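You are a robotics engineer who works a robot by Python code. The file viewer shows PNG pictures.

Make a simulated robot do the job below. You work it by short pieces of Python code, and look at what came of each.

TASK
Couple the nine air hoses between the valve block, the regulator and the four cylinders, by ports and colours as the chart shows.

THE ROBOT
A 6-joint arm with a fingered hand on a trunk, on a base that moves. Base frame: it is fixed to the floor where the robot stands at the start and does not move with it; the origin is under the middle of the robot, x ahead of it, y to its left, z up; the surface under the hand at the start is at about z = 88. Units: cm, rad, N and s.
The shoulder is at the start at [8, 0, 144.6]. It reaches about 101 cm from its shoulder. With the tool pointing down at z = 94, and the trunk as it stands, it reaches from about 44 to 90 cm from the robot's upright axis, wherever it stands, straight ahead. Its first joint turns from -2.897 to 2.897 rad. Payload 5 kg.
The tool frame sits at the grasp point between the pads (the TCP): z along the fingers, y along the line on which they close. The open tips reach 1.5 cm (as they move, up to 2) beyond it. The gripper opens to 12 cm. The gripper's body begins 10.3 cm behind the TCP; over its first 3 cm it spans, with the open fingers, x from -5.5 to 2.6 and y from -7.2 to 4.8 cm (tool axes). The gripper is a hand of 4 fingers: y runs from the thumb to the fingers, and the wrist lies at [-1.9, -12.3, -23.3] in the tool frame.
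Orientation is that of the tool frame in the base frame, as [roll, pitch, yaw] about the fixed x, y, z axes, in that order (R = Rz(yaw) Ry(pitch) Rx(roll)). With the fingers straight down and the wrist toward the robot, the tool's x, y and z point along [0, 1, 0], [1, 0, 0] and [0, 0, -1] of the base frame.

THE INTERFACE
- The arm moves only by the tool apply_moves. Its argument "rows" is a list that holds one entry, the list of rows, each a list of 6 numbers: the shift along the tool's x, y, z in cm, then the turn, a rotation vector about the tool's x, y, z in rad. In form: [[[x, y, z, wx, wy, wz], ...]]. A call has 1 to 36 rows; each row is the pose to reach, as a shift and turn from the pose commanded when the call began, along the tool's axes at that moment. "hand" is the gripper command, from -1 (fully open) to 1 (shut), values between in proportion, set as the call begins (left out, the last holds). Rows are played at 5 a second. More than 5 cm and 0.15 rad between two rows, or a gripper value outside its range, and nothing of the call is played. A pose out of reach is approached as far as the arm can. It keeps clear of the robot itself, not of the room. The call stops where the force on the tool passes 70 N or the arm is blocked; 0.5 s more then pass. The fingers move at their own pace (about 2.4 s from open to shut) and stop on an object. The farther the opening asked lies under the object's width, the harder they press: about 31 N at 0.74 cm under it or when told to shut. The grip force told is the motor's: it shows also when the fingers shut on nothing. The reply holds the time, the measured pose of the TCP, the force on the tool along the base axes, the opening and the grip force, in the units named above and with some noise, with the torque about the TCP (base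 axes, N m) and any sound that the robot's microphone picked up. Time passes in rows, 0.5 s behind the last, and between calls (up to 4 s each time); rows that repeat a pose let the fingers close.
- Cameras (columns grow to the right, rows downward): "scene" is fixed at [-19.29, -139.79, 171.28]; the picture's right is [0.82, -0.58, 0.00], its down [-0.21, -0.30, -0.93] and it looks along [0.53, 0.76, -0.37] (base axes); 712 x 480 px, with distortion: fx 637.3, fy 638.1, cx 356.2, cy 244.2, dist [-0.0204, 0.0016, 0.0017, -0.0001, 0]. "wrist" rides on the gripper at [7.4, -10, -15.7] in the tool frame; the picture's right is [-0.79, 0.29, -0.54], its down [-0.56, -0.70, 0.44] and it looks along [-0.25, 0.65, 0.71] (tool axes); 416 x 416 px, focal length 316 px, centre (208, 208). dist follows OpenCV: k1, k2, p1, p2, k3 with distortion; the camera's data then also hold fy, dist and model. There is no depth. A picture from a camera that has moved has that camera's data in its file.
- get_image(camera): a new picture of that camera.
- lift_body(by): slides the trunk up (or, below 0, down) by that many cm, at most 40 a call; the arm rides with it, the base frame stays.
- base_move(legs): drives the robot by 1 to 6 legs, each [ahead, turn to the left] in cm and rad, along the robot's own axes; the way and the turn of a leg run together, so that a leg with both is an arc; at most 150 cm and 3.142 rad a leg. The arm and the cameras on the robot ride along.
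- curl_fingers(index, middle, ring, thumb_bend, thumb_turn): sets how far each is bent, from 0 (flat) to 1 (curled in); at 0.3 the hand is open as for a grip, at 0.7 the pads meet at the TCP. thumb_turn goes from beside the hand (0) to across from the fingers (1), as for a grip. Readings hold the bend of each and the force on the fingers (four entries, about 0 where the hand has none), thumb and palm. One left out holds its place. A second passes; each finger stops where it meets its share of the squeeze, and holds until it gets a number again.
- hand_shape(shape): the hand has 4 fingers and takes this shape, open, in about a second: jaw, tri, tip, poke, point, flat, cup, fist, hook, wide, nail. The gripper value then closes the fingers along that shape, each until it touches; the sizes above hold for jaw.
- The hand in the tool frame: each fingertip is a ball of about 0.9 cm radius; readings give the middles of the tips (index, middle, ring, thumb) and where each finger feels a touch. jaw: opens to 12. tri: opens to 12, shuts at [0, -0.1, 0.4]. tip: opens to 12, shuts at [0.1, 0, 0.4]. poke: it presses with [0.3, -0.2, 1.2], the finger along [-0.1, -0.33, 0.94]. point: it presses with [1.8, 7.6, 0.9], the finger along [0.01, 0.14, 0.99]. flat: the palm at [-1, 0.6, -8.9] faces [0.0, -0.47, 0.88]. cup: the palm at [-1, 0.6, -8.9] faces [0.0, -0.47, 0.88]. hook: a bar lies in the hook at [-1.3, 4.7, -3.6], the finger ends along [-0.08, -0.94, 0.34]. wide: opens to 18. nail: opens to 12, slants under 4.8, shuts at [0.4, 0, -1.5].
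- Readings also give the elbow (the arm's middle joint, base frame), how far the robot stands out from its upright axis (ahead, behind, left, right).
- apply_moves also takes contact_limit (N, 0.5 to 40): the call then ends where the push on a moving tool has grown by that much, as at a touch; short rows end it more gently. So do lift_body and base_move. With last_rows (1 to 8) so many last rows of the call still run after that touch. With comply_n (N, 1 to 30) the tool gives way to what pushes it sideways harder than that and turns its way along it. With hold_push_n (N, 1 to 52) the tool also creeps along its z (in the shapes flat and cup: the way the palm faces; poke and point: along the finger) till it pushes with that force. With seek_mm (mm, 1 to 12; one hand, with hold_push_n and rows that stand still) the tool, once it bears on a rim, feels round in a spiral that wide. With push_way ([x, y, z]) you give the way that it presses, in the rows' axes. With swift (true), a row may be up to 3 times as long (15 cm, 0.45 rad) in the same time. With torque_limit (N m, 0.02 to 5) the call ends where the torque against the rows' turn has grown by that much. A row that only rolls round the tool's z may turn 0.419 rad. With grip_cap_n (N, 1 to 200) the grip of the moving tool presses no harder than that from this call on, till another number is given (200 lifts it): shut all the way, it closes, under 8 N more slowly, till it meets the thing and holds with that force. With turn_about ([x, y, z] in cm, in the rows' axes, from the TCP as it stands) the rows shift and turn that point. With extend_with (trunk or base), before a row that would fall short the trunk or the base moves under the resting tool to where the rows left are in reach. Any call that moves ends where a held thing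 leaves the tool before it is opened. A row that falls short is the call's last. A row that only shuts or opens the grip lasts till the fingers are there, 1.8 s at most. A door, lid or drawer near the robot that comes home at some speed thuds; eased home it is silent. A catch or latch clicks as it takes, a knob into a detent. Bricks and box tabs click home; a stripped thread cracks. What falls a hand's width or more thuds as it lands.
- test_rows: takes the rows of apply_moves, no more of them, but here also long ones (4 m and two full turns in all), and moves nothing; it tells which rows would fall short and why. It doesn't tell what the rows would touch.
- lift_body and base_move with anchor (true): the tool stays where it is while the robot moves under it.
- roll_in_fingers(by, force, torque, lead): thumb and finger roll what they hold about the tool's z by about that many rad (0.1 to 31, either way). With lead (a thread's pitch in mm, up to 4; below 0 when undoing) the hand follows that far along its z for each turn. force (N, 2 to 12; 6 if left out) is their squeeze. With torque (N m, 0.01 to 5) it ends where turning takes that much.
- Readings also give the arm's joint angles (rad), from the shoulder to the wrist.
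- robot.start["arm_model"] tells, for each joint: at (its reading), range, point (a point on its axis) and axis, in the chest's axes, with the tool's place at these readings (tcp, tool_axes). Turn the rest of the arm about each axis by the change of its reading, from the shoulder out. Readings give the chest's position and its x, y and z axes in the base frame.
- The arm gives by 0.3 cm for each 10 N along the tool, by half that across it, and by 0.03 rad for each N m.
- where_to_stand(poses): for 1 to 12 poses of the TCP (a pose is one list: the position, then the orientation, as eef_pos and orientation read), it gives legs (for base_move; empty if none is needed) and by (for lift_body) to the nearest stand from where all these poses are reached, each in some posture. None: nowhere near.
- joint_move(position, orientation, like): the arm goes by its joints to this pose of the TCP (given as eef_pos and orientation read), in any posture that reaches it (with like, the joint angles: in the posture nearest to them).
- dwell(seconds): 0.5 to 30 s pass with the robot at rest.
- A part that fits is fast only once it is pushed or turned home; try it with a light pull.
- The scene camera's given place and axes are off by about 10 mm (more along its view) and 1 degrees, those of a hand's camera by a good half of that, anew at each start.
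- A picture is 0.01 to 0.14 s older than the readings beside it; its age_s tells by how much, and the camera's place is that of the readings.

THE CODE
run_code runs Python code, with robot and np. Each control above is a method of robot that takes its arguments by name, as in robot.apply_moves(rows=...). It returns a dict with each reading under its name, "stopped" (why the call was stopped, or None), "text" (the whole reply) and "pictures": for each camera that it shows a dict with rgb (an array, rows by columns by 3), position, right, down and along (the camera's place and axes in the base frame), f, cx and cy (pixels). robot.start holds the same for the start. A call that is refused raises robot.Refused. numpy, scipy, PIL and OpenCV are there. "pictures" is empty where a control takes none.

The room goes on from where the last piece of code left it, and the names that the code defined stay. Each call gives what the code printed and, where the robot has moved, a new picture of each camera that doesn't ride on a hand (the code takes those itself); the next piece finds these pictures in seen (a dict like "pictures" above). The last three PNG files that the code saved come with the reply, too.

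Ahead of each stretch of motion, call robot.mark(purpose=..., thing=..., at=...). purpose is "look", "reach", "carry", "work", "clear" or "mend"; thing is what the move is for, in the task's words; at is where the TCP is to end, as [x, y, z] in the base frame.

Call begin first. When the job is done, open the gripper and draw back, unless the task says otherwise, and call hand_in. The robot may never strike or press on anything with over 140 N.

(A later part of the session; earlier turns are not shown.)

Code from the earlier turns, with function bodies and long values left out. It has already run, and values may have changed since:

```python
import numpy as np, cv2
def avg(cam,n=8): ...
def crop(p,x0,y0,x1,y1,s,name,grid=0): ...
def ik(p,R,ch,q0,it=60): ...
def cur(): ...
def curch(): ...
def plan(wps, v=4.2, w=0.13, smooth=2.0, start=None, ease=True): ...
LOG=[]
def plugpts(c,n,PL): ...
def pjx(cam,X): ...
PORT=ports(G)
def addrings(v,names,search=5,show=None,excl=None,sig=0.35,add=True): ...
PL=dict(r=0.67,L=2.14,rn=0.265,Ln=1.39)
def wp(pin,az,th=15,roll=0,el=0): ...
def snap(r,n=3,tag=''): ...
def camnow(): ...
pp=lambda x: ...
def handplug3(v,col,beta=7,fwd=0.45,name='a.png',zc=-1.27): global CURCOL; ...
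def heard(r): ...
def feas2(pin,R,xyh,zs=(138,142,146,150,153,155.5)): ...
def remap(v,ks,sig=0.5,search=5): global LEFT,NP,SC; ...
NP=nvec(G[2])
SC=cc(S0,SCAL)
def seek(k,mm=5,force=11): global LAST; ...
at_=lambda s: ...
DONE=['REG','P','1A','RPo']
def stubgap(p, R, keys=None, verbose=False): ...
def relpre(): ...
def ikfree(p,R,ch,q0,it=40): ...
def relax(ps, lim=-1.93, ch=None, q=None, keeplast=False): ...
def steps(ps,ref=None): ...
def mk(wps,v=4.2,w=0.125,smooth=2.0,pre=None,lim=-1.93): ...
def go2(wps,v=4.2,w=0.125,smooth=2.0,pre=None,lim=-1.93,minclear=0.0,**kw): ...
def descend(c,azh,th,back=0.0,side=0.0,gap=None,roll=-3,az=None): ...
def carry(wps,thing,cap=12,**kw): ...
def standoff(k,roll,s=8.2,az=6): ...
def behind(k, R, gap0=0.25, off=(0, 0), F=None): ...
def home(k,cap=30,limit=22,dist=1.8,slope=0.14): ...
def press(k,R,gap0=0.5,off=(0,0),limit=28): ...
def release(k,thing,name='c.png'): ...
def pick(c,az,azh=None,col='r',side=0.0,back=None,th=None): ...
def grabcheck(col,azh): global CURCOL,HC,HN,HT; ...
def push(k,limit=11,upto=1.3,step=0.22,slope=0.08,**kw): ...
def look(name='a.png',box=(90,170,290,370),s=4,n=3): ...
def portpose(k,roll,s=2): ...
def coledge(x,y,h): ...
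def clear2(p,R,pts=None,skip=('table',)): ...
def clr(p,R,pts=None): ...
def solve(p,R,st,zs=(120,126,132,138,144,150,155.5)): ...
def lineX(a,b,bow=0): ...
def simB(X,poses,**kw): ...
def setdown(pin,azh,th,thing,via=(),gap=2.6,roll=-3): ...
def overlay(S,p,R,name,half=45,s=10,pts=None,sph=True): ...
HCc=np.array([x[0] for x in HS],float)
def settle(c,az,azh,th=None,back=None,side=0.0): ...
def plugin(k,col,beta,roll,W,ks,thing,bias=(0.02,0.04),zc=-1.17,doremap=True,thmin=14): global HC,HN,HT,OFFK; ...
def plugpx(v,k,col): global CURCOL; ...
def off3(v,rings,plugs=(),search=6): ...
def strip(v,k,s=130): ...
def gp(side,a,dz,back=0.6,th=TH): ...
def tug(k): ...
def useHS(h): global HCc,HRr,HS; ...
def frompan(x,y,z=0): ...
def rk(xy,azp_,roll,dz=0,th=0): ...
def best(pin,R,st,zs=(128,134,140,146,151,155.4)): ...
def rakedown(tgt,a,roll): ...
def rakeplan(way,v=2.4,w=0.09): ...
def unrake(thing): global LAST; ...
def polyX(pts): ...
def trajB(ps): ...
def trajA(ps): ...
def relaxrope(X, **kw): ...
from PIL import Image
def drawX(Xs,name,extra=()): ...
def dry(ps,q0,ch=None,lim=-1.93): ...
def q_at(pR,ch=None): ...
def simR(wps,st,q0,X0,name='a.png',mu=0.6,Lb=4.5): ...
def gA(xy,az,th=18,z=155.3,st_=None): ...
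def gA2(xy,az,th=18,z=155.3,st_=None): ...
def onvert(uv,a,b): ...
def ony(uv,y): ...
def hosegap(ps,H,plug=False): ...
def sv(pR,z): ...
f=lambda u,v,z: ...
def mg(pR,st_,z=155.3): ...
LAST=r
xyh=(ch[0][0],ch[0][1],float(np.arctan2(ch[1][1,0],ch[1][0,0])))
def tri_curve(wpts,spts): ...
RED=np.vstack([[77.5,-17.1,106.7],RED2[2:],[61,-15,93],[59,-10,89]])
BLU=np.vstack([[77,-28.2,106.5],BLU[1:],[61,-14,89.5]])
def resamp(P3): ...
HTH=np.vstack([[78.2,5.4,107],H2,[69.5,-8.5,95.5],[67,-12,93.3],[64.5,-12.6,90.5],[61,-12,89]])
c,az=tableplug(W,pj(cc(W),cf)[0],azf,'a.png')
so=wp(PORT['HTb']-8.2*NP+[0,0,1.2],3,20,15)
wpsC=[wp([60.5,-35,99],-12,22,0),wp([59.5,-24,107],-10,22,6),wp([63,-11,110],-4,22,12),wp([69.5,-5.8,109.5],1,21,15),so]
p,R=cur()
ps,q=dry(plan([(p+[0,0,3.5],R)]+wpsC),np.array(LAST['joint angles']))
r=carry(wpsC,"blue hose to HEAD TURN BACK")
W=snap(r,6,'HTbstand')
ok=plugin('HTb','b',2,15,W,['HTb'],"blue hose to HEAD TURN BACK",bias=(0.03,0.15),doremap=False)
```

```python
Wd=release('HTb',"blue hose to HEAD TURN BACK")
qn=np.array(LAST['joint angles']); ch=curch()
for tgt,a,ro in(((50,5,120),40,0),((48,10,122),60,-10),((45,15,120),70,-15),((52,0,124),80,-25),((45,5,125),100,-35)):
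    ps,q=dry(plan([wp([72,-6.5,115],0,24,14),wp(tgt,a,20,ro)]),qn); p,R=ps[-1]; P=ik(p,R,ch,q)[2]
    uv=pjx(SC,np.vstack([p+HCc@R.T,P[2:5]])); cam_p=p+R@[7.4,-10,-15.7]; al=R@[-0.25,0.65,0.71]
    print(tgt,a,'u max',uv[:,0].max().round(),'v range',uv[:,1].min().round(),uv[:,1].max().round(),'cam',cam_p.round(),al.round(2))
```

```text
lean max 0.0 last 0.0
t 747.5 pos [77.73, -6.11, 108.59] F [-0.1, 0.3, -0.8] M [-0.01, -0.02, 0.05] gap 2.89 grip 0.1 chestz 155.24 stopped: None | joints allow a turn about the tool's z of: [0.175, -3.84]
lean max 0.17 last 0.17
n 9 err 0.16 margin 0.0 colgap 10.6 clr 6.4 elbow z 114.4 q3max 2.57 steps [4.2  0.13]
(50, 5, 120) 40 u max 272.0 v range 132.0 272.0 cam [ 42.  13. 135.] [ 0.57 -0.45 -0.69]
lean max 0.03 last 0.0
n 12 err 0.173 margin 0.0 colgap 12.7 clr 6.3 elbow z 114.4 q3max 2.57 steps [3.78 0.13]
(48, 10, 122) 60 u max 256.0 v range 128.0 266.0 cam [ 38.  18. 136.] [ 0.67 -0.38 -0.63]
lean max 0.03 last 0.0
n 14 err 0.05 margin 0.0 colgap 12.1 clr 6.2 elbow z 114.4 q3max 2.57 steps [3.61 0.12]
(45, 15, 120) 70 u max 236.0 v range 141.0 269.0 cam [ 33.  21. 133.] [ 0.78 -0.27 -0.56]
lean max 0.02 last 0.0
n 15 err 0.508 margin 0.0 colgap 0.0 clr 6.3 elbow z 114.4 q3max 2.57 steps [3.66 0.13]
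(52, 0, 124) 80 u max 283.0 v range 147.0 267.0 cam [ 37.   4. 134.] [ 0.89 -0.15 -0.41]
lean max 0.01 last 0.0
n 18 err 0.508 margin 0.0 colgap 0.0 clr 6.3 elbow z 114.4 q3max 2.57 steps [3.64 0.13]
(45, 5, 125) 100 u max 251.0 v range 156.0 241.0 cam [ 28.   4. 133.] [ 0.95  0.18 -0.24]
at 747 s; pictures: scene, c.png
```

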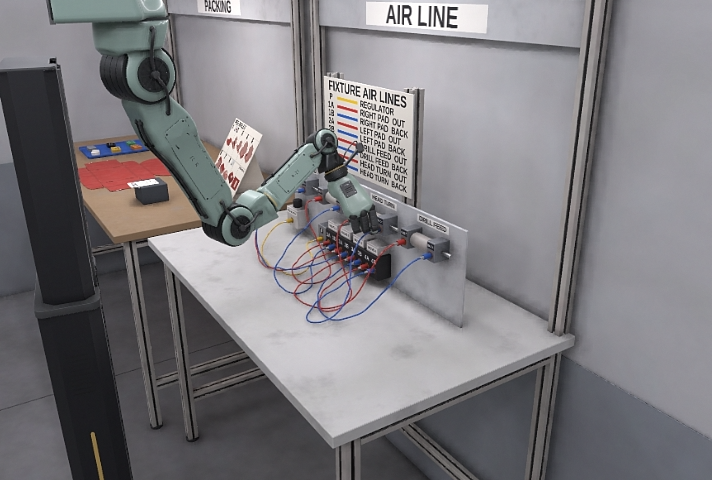

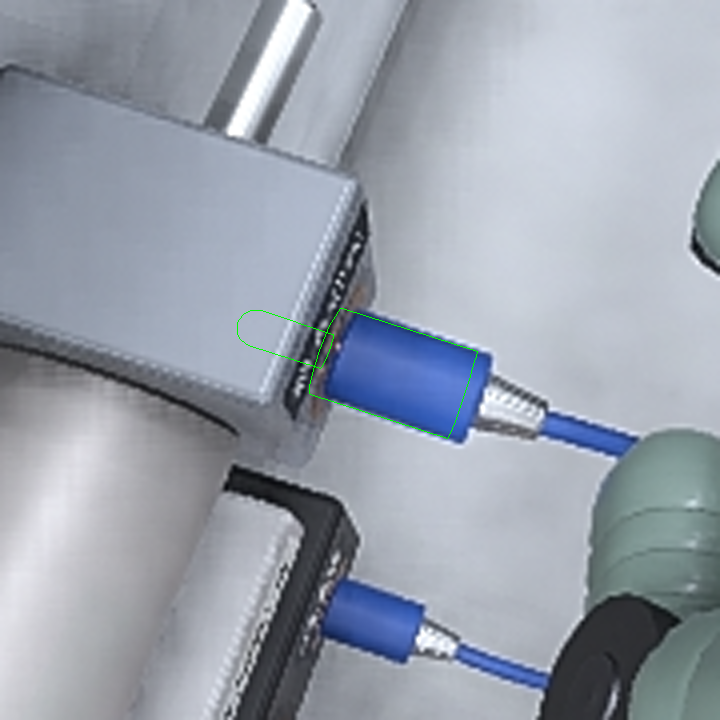

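```python
wps=[wp([73,-5,116],2,24,14),wp([62,8,119],35,14,2),wp([52,22,118],78,8,-12)]
ps,q=dry(plan(wps),qn); p,R=ps[-1]; P=ik(p,R,ch,q)[2]; print(pjx(SC,np.vstack([p+HCc@R.T,P[2:5]]))[:,0].max(),p+R@[7.4,-10,-15.7],R@[-0.25,0.65,0.71])
robot.mark(purpose="clear",thing="the coupled air hoses",at=list(wps[-1][0]))
r=go2(wps,hand=-1.0,minclear=1.0)
W=look('b.png',box=(0,0,416,416),s=2.6,n=10)
S=avg('scene',16); crop(S,240,65,480,335,4.5,'a.png')
```

```text
lean max 0.15 last 0.0
n 15 err 0.0 margin 0.08 colgap 14.5 clr 6.2 elbow z 114.8 q3max 2.34 steps [3.63 0.13]
249.10247693557702 [ 40.69  29.42 130.91] [ 0.74 -0.31 -0.59]
lean max 0.15 last 0.0
check n=15 ikerr=0.000 jointmargin=(np.float64(0.08), 5, 1) maxstep=0.15 clear=(6.2, 'indexD', 'barrel', 0) q=[-1.29  0.05  0.    2.33 -0.8  -1.82  0.89]
stub (5.5, 'HTb', 'hose', 'indexD')
t 751.2 pos [52.56, 21.33, 116.88] F [0.4, 0.1, 0.6] M [0.02, -0.01, 0.02] gap 11.27 grip 0.0 chestz 155.24 stopped: None | joints allow a turn about the tool's z of: [0.349, -2.094]
at 754 s; pictures: scene, b.png, a.png
```

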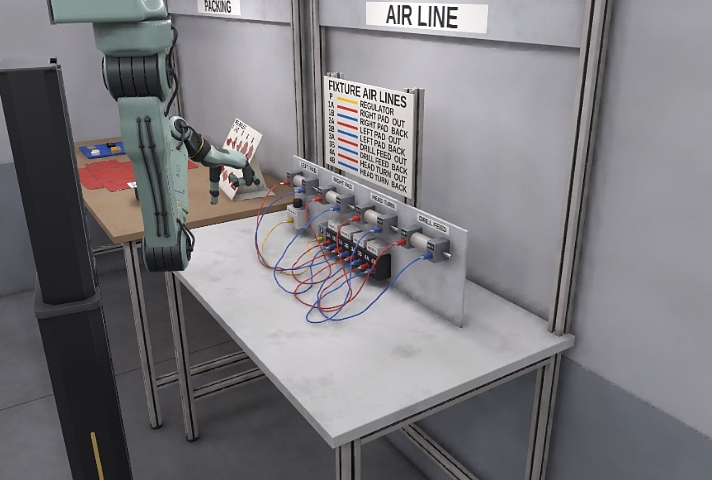

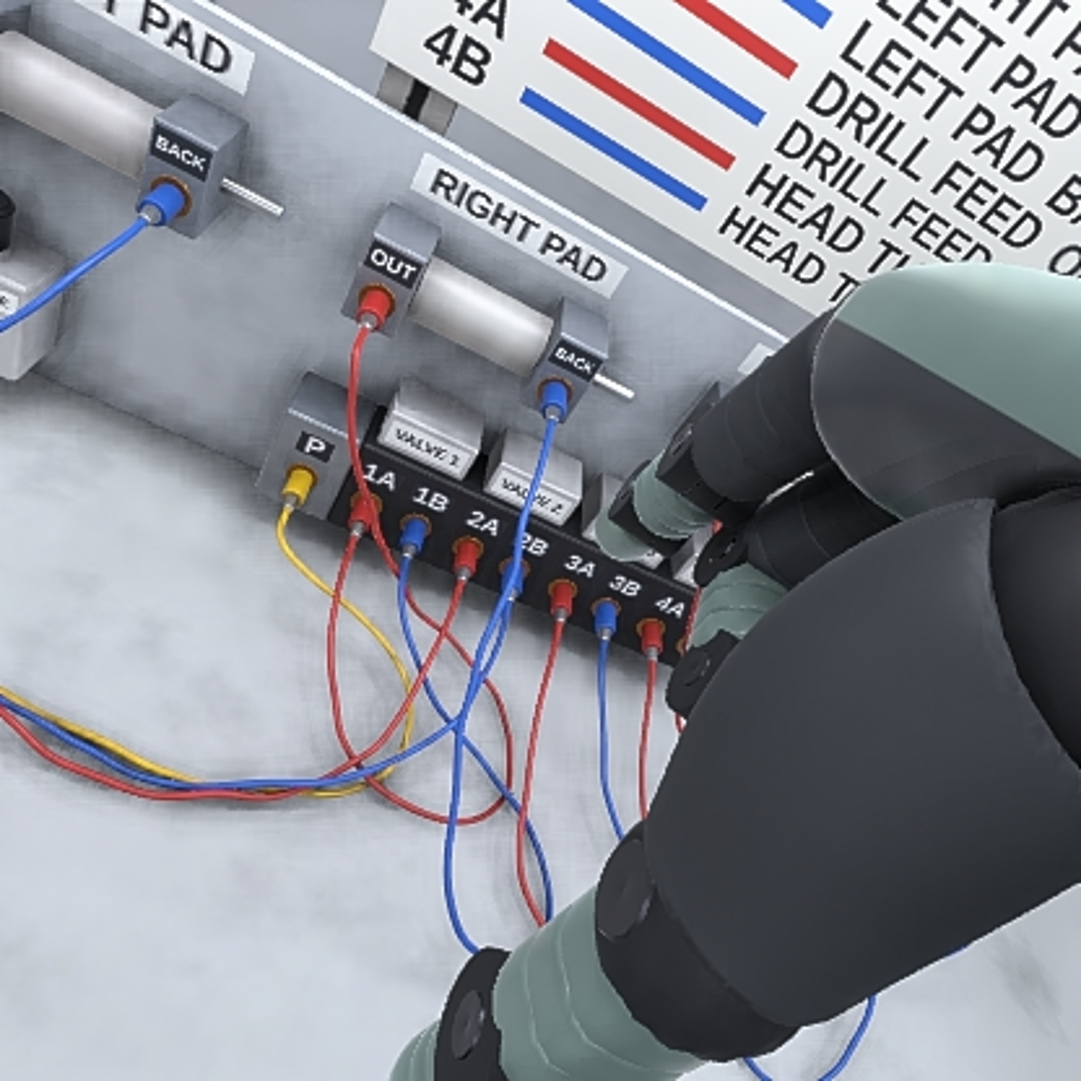

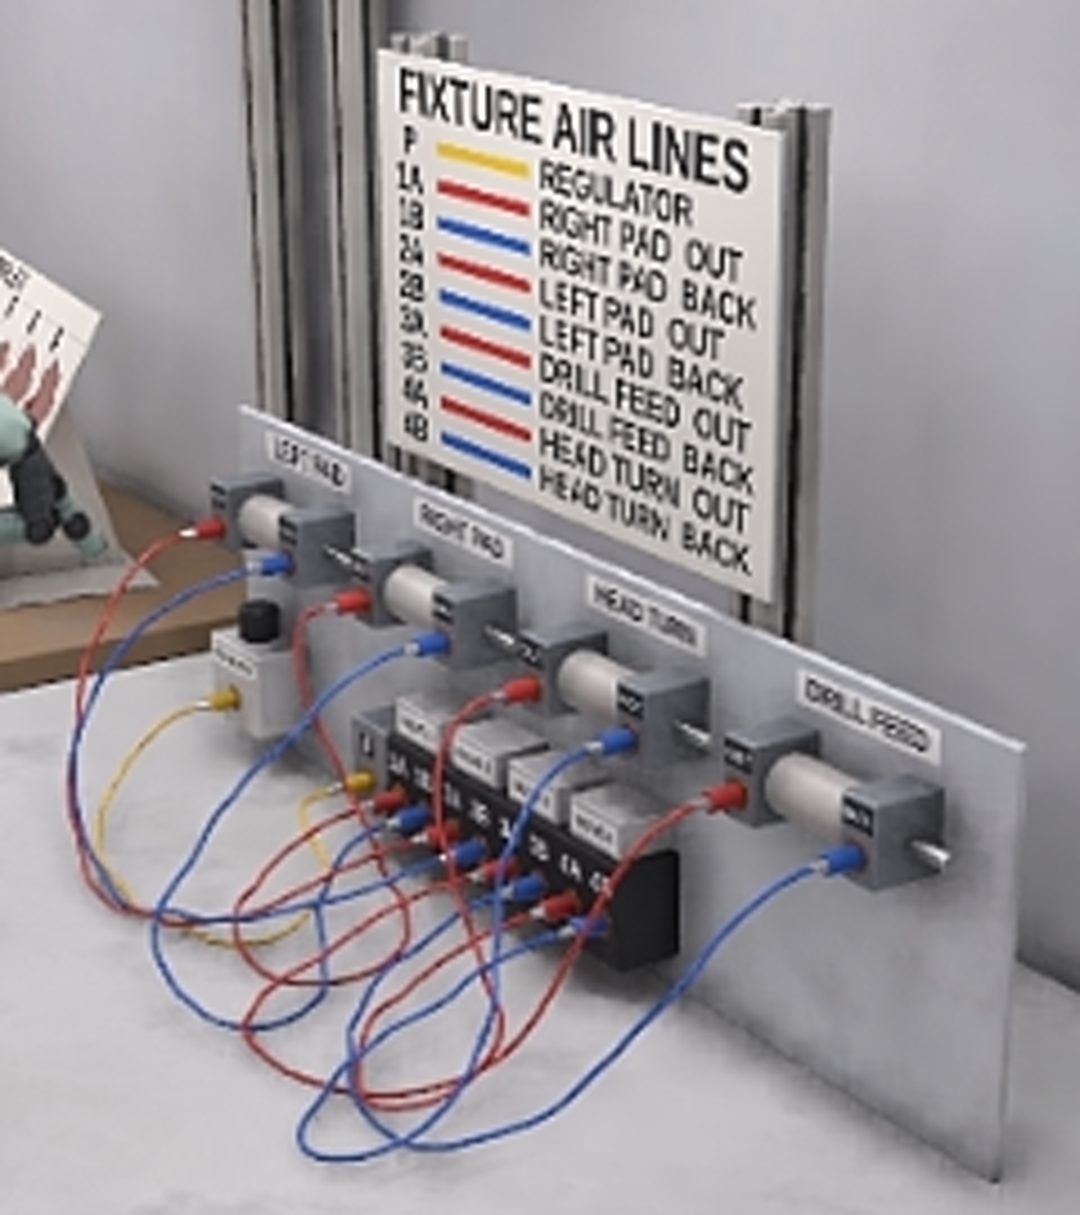

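```python
print(len(DONE),DONE)
s=8; x0,y0,x1,y1=272,172,440,282
im=cv2.resize(np.clip(S['rgb'][y0:y1,x0:x1],0,255).astype(np.uint8),None,fx=s,fy=s,interpolation=cv2.INTER_CUBIC)
for k in PORT:
    sl,ni=plugpts(PORT[k]-1.07*NP,NP,PL); uv=(pjx(SC,sl)+0.5-[x0,y0])*s
    cv2.polylines(im,[cv2.convexHull(uv.astype(np.int32))],True,(0,255,0),1)
Image.fromarray(im).save('a.png')
A=np.array(robot.start['pictures']['scene']['rgb'],float); B=S['rgb']
Image.fromarray(np.clip(np.vstack([A,B]),0,255).astype(np.uint8)).resize((1068,1440),Image.BICUBIC).save('b.png')
print('max force seen',max(np.linalg.norm(l['wrist_force']) for l in LOG if 'wrist_force' in l))
print([ (round(l['time'],1) if 'time' in l else '', l['text'][l['text'].find('heard'):][:30]) for l in LOG if 'heard' in l.get('text','')])
```

```text
18 ['REG', 'P', '1A', 'RPo', '1B', '2A', '2B', 'LPb', 'LPo', 'RPb', '3A', 'DFo', '3B', 'DFb', '4A', 'HTo', '4B', 'HTb']
max force seen 34.4815892905185
[('', 'heard: snap'), ('', 'heard: snap\nstopped in row 7: '), ('', 'heard: snap'), ('', 'heard: snap\nstopped in row 9: '), ('', 'heard: snap\nstopped in row 11:'), ('', 'heard: snap'), ('', 'heard: snap'), ('', 'heard: snap'), ('', 'heard: snap'), ('', 'heard: snap'), ('', 'heard: snap'), ('', 'heard: snap'), ('', 'heard: snap'), ('', 'heard: snap'), ('', 'heard: snap'), ('', 'heard: snap'), ('', 'heard: snap'), ('', 'heard: snap')]
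at 754 s; pictures: a.png, b.png
```

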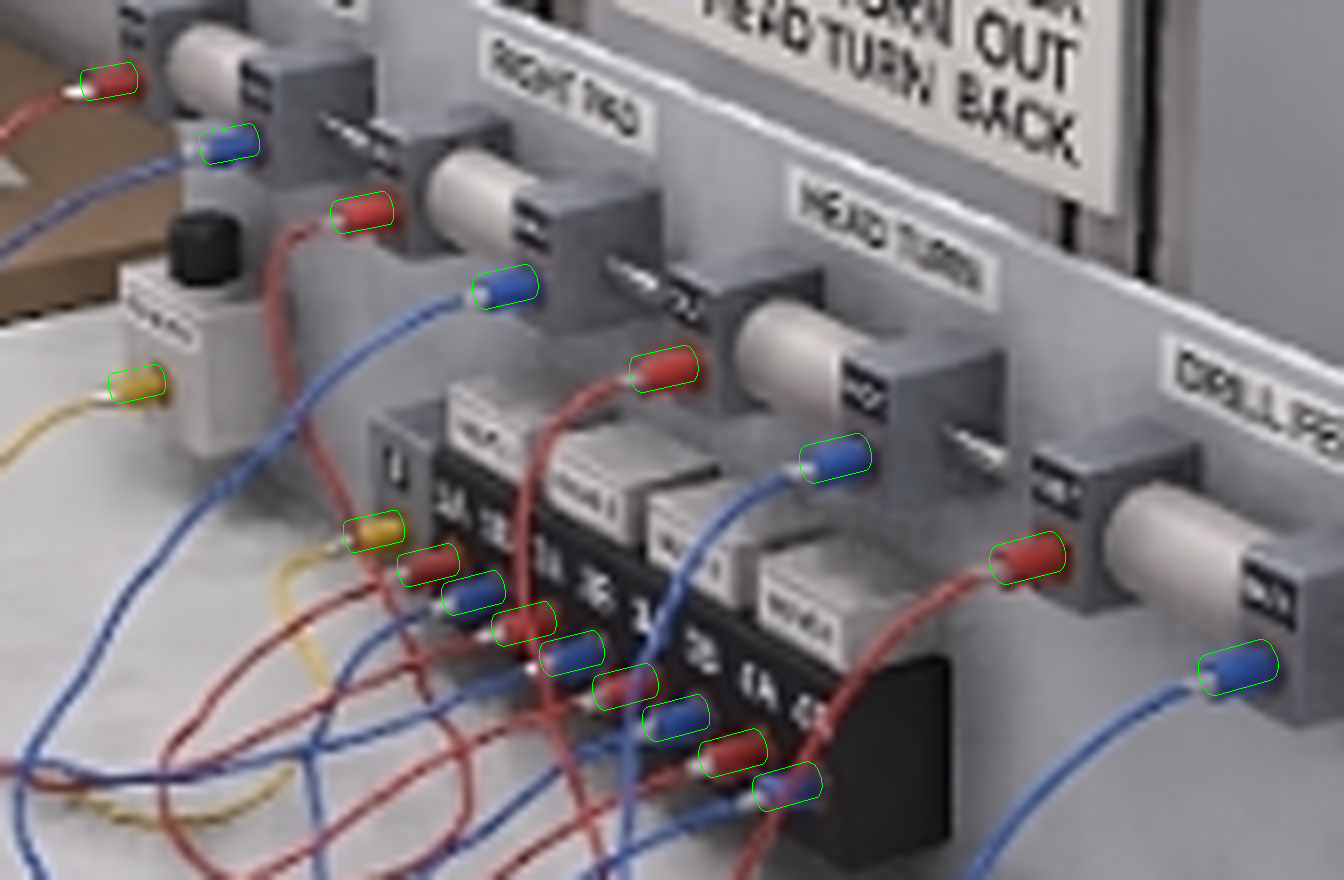

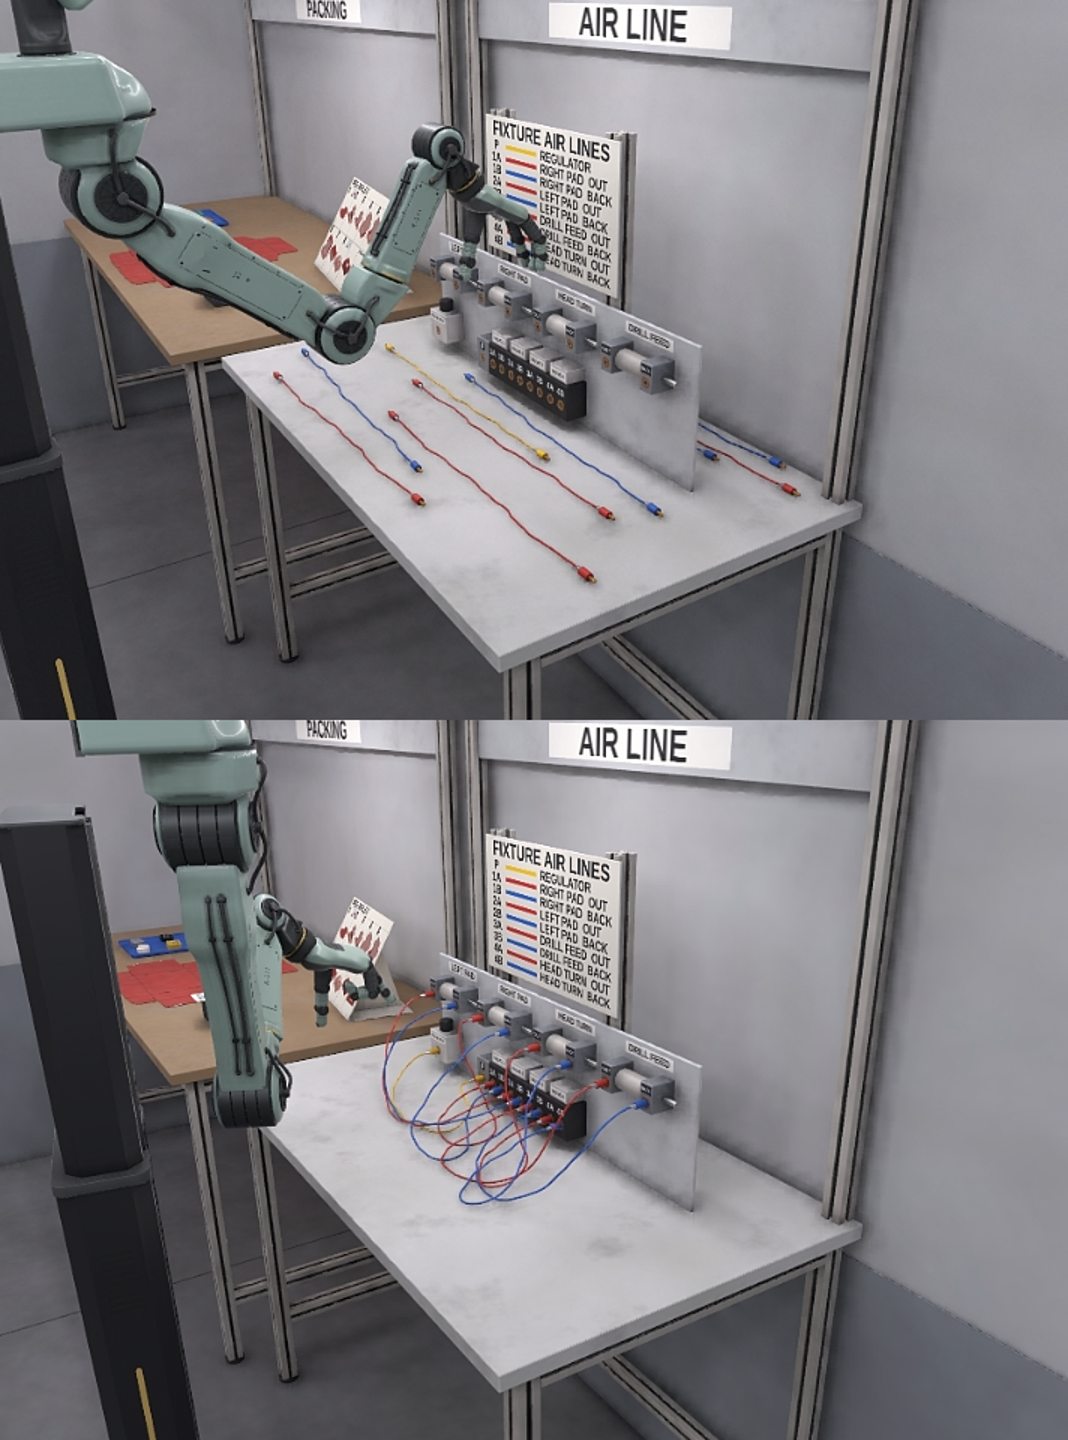

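Request:
hand_in()

```text
Handed in.
```

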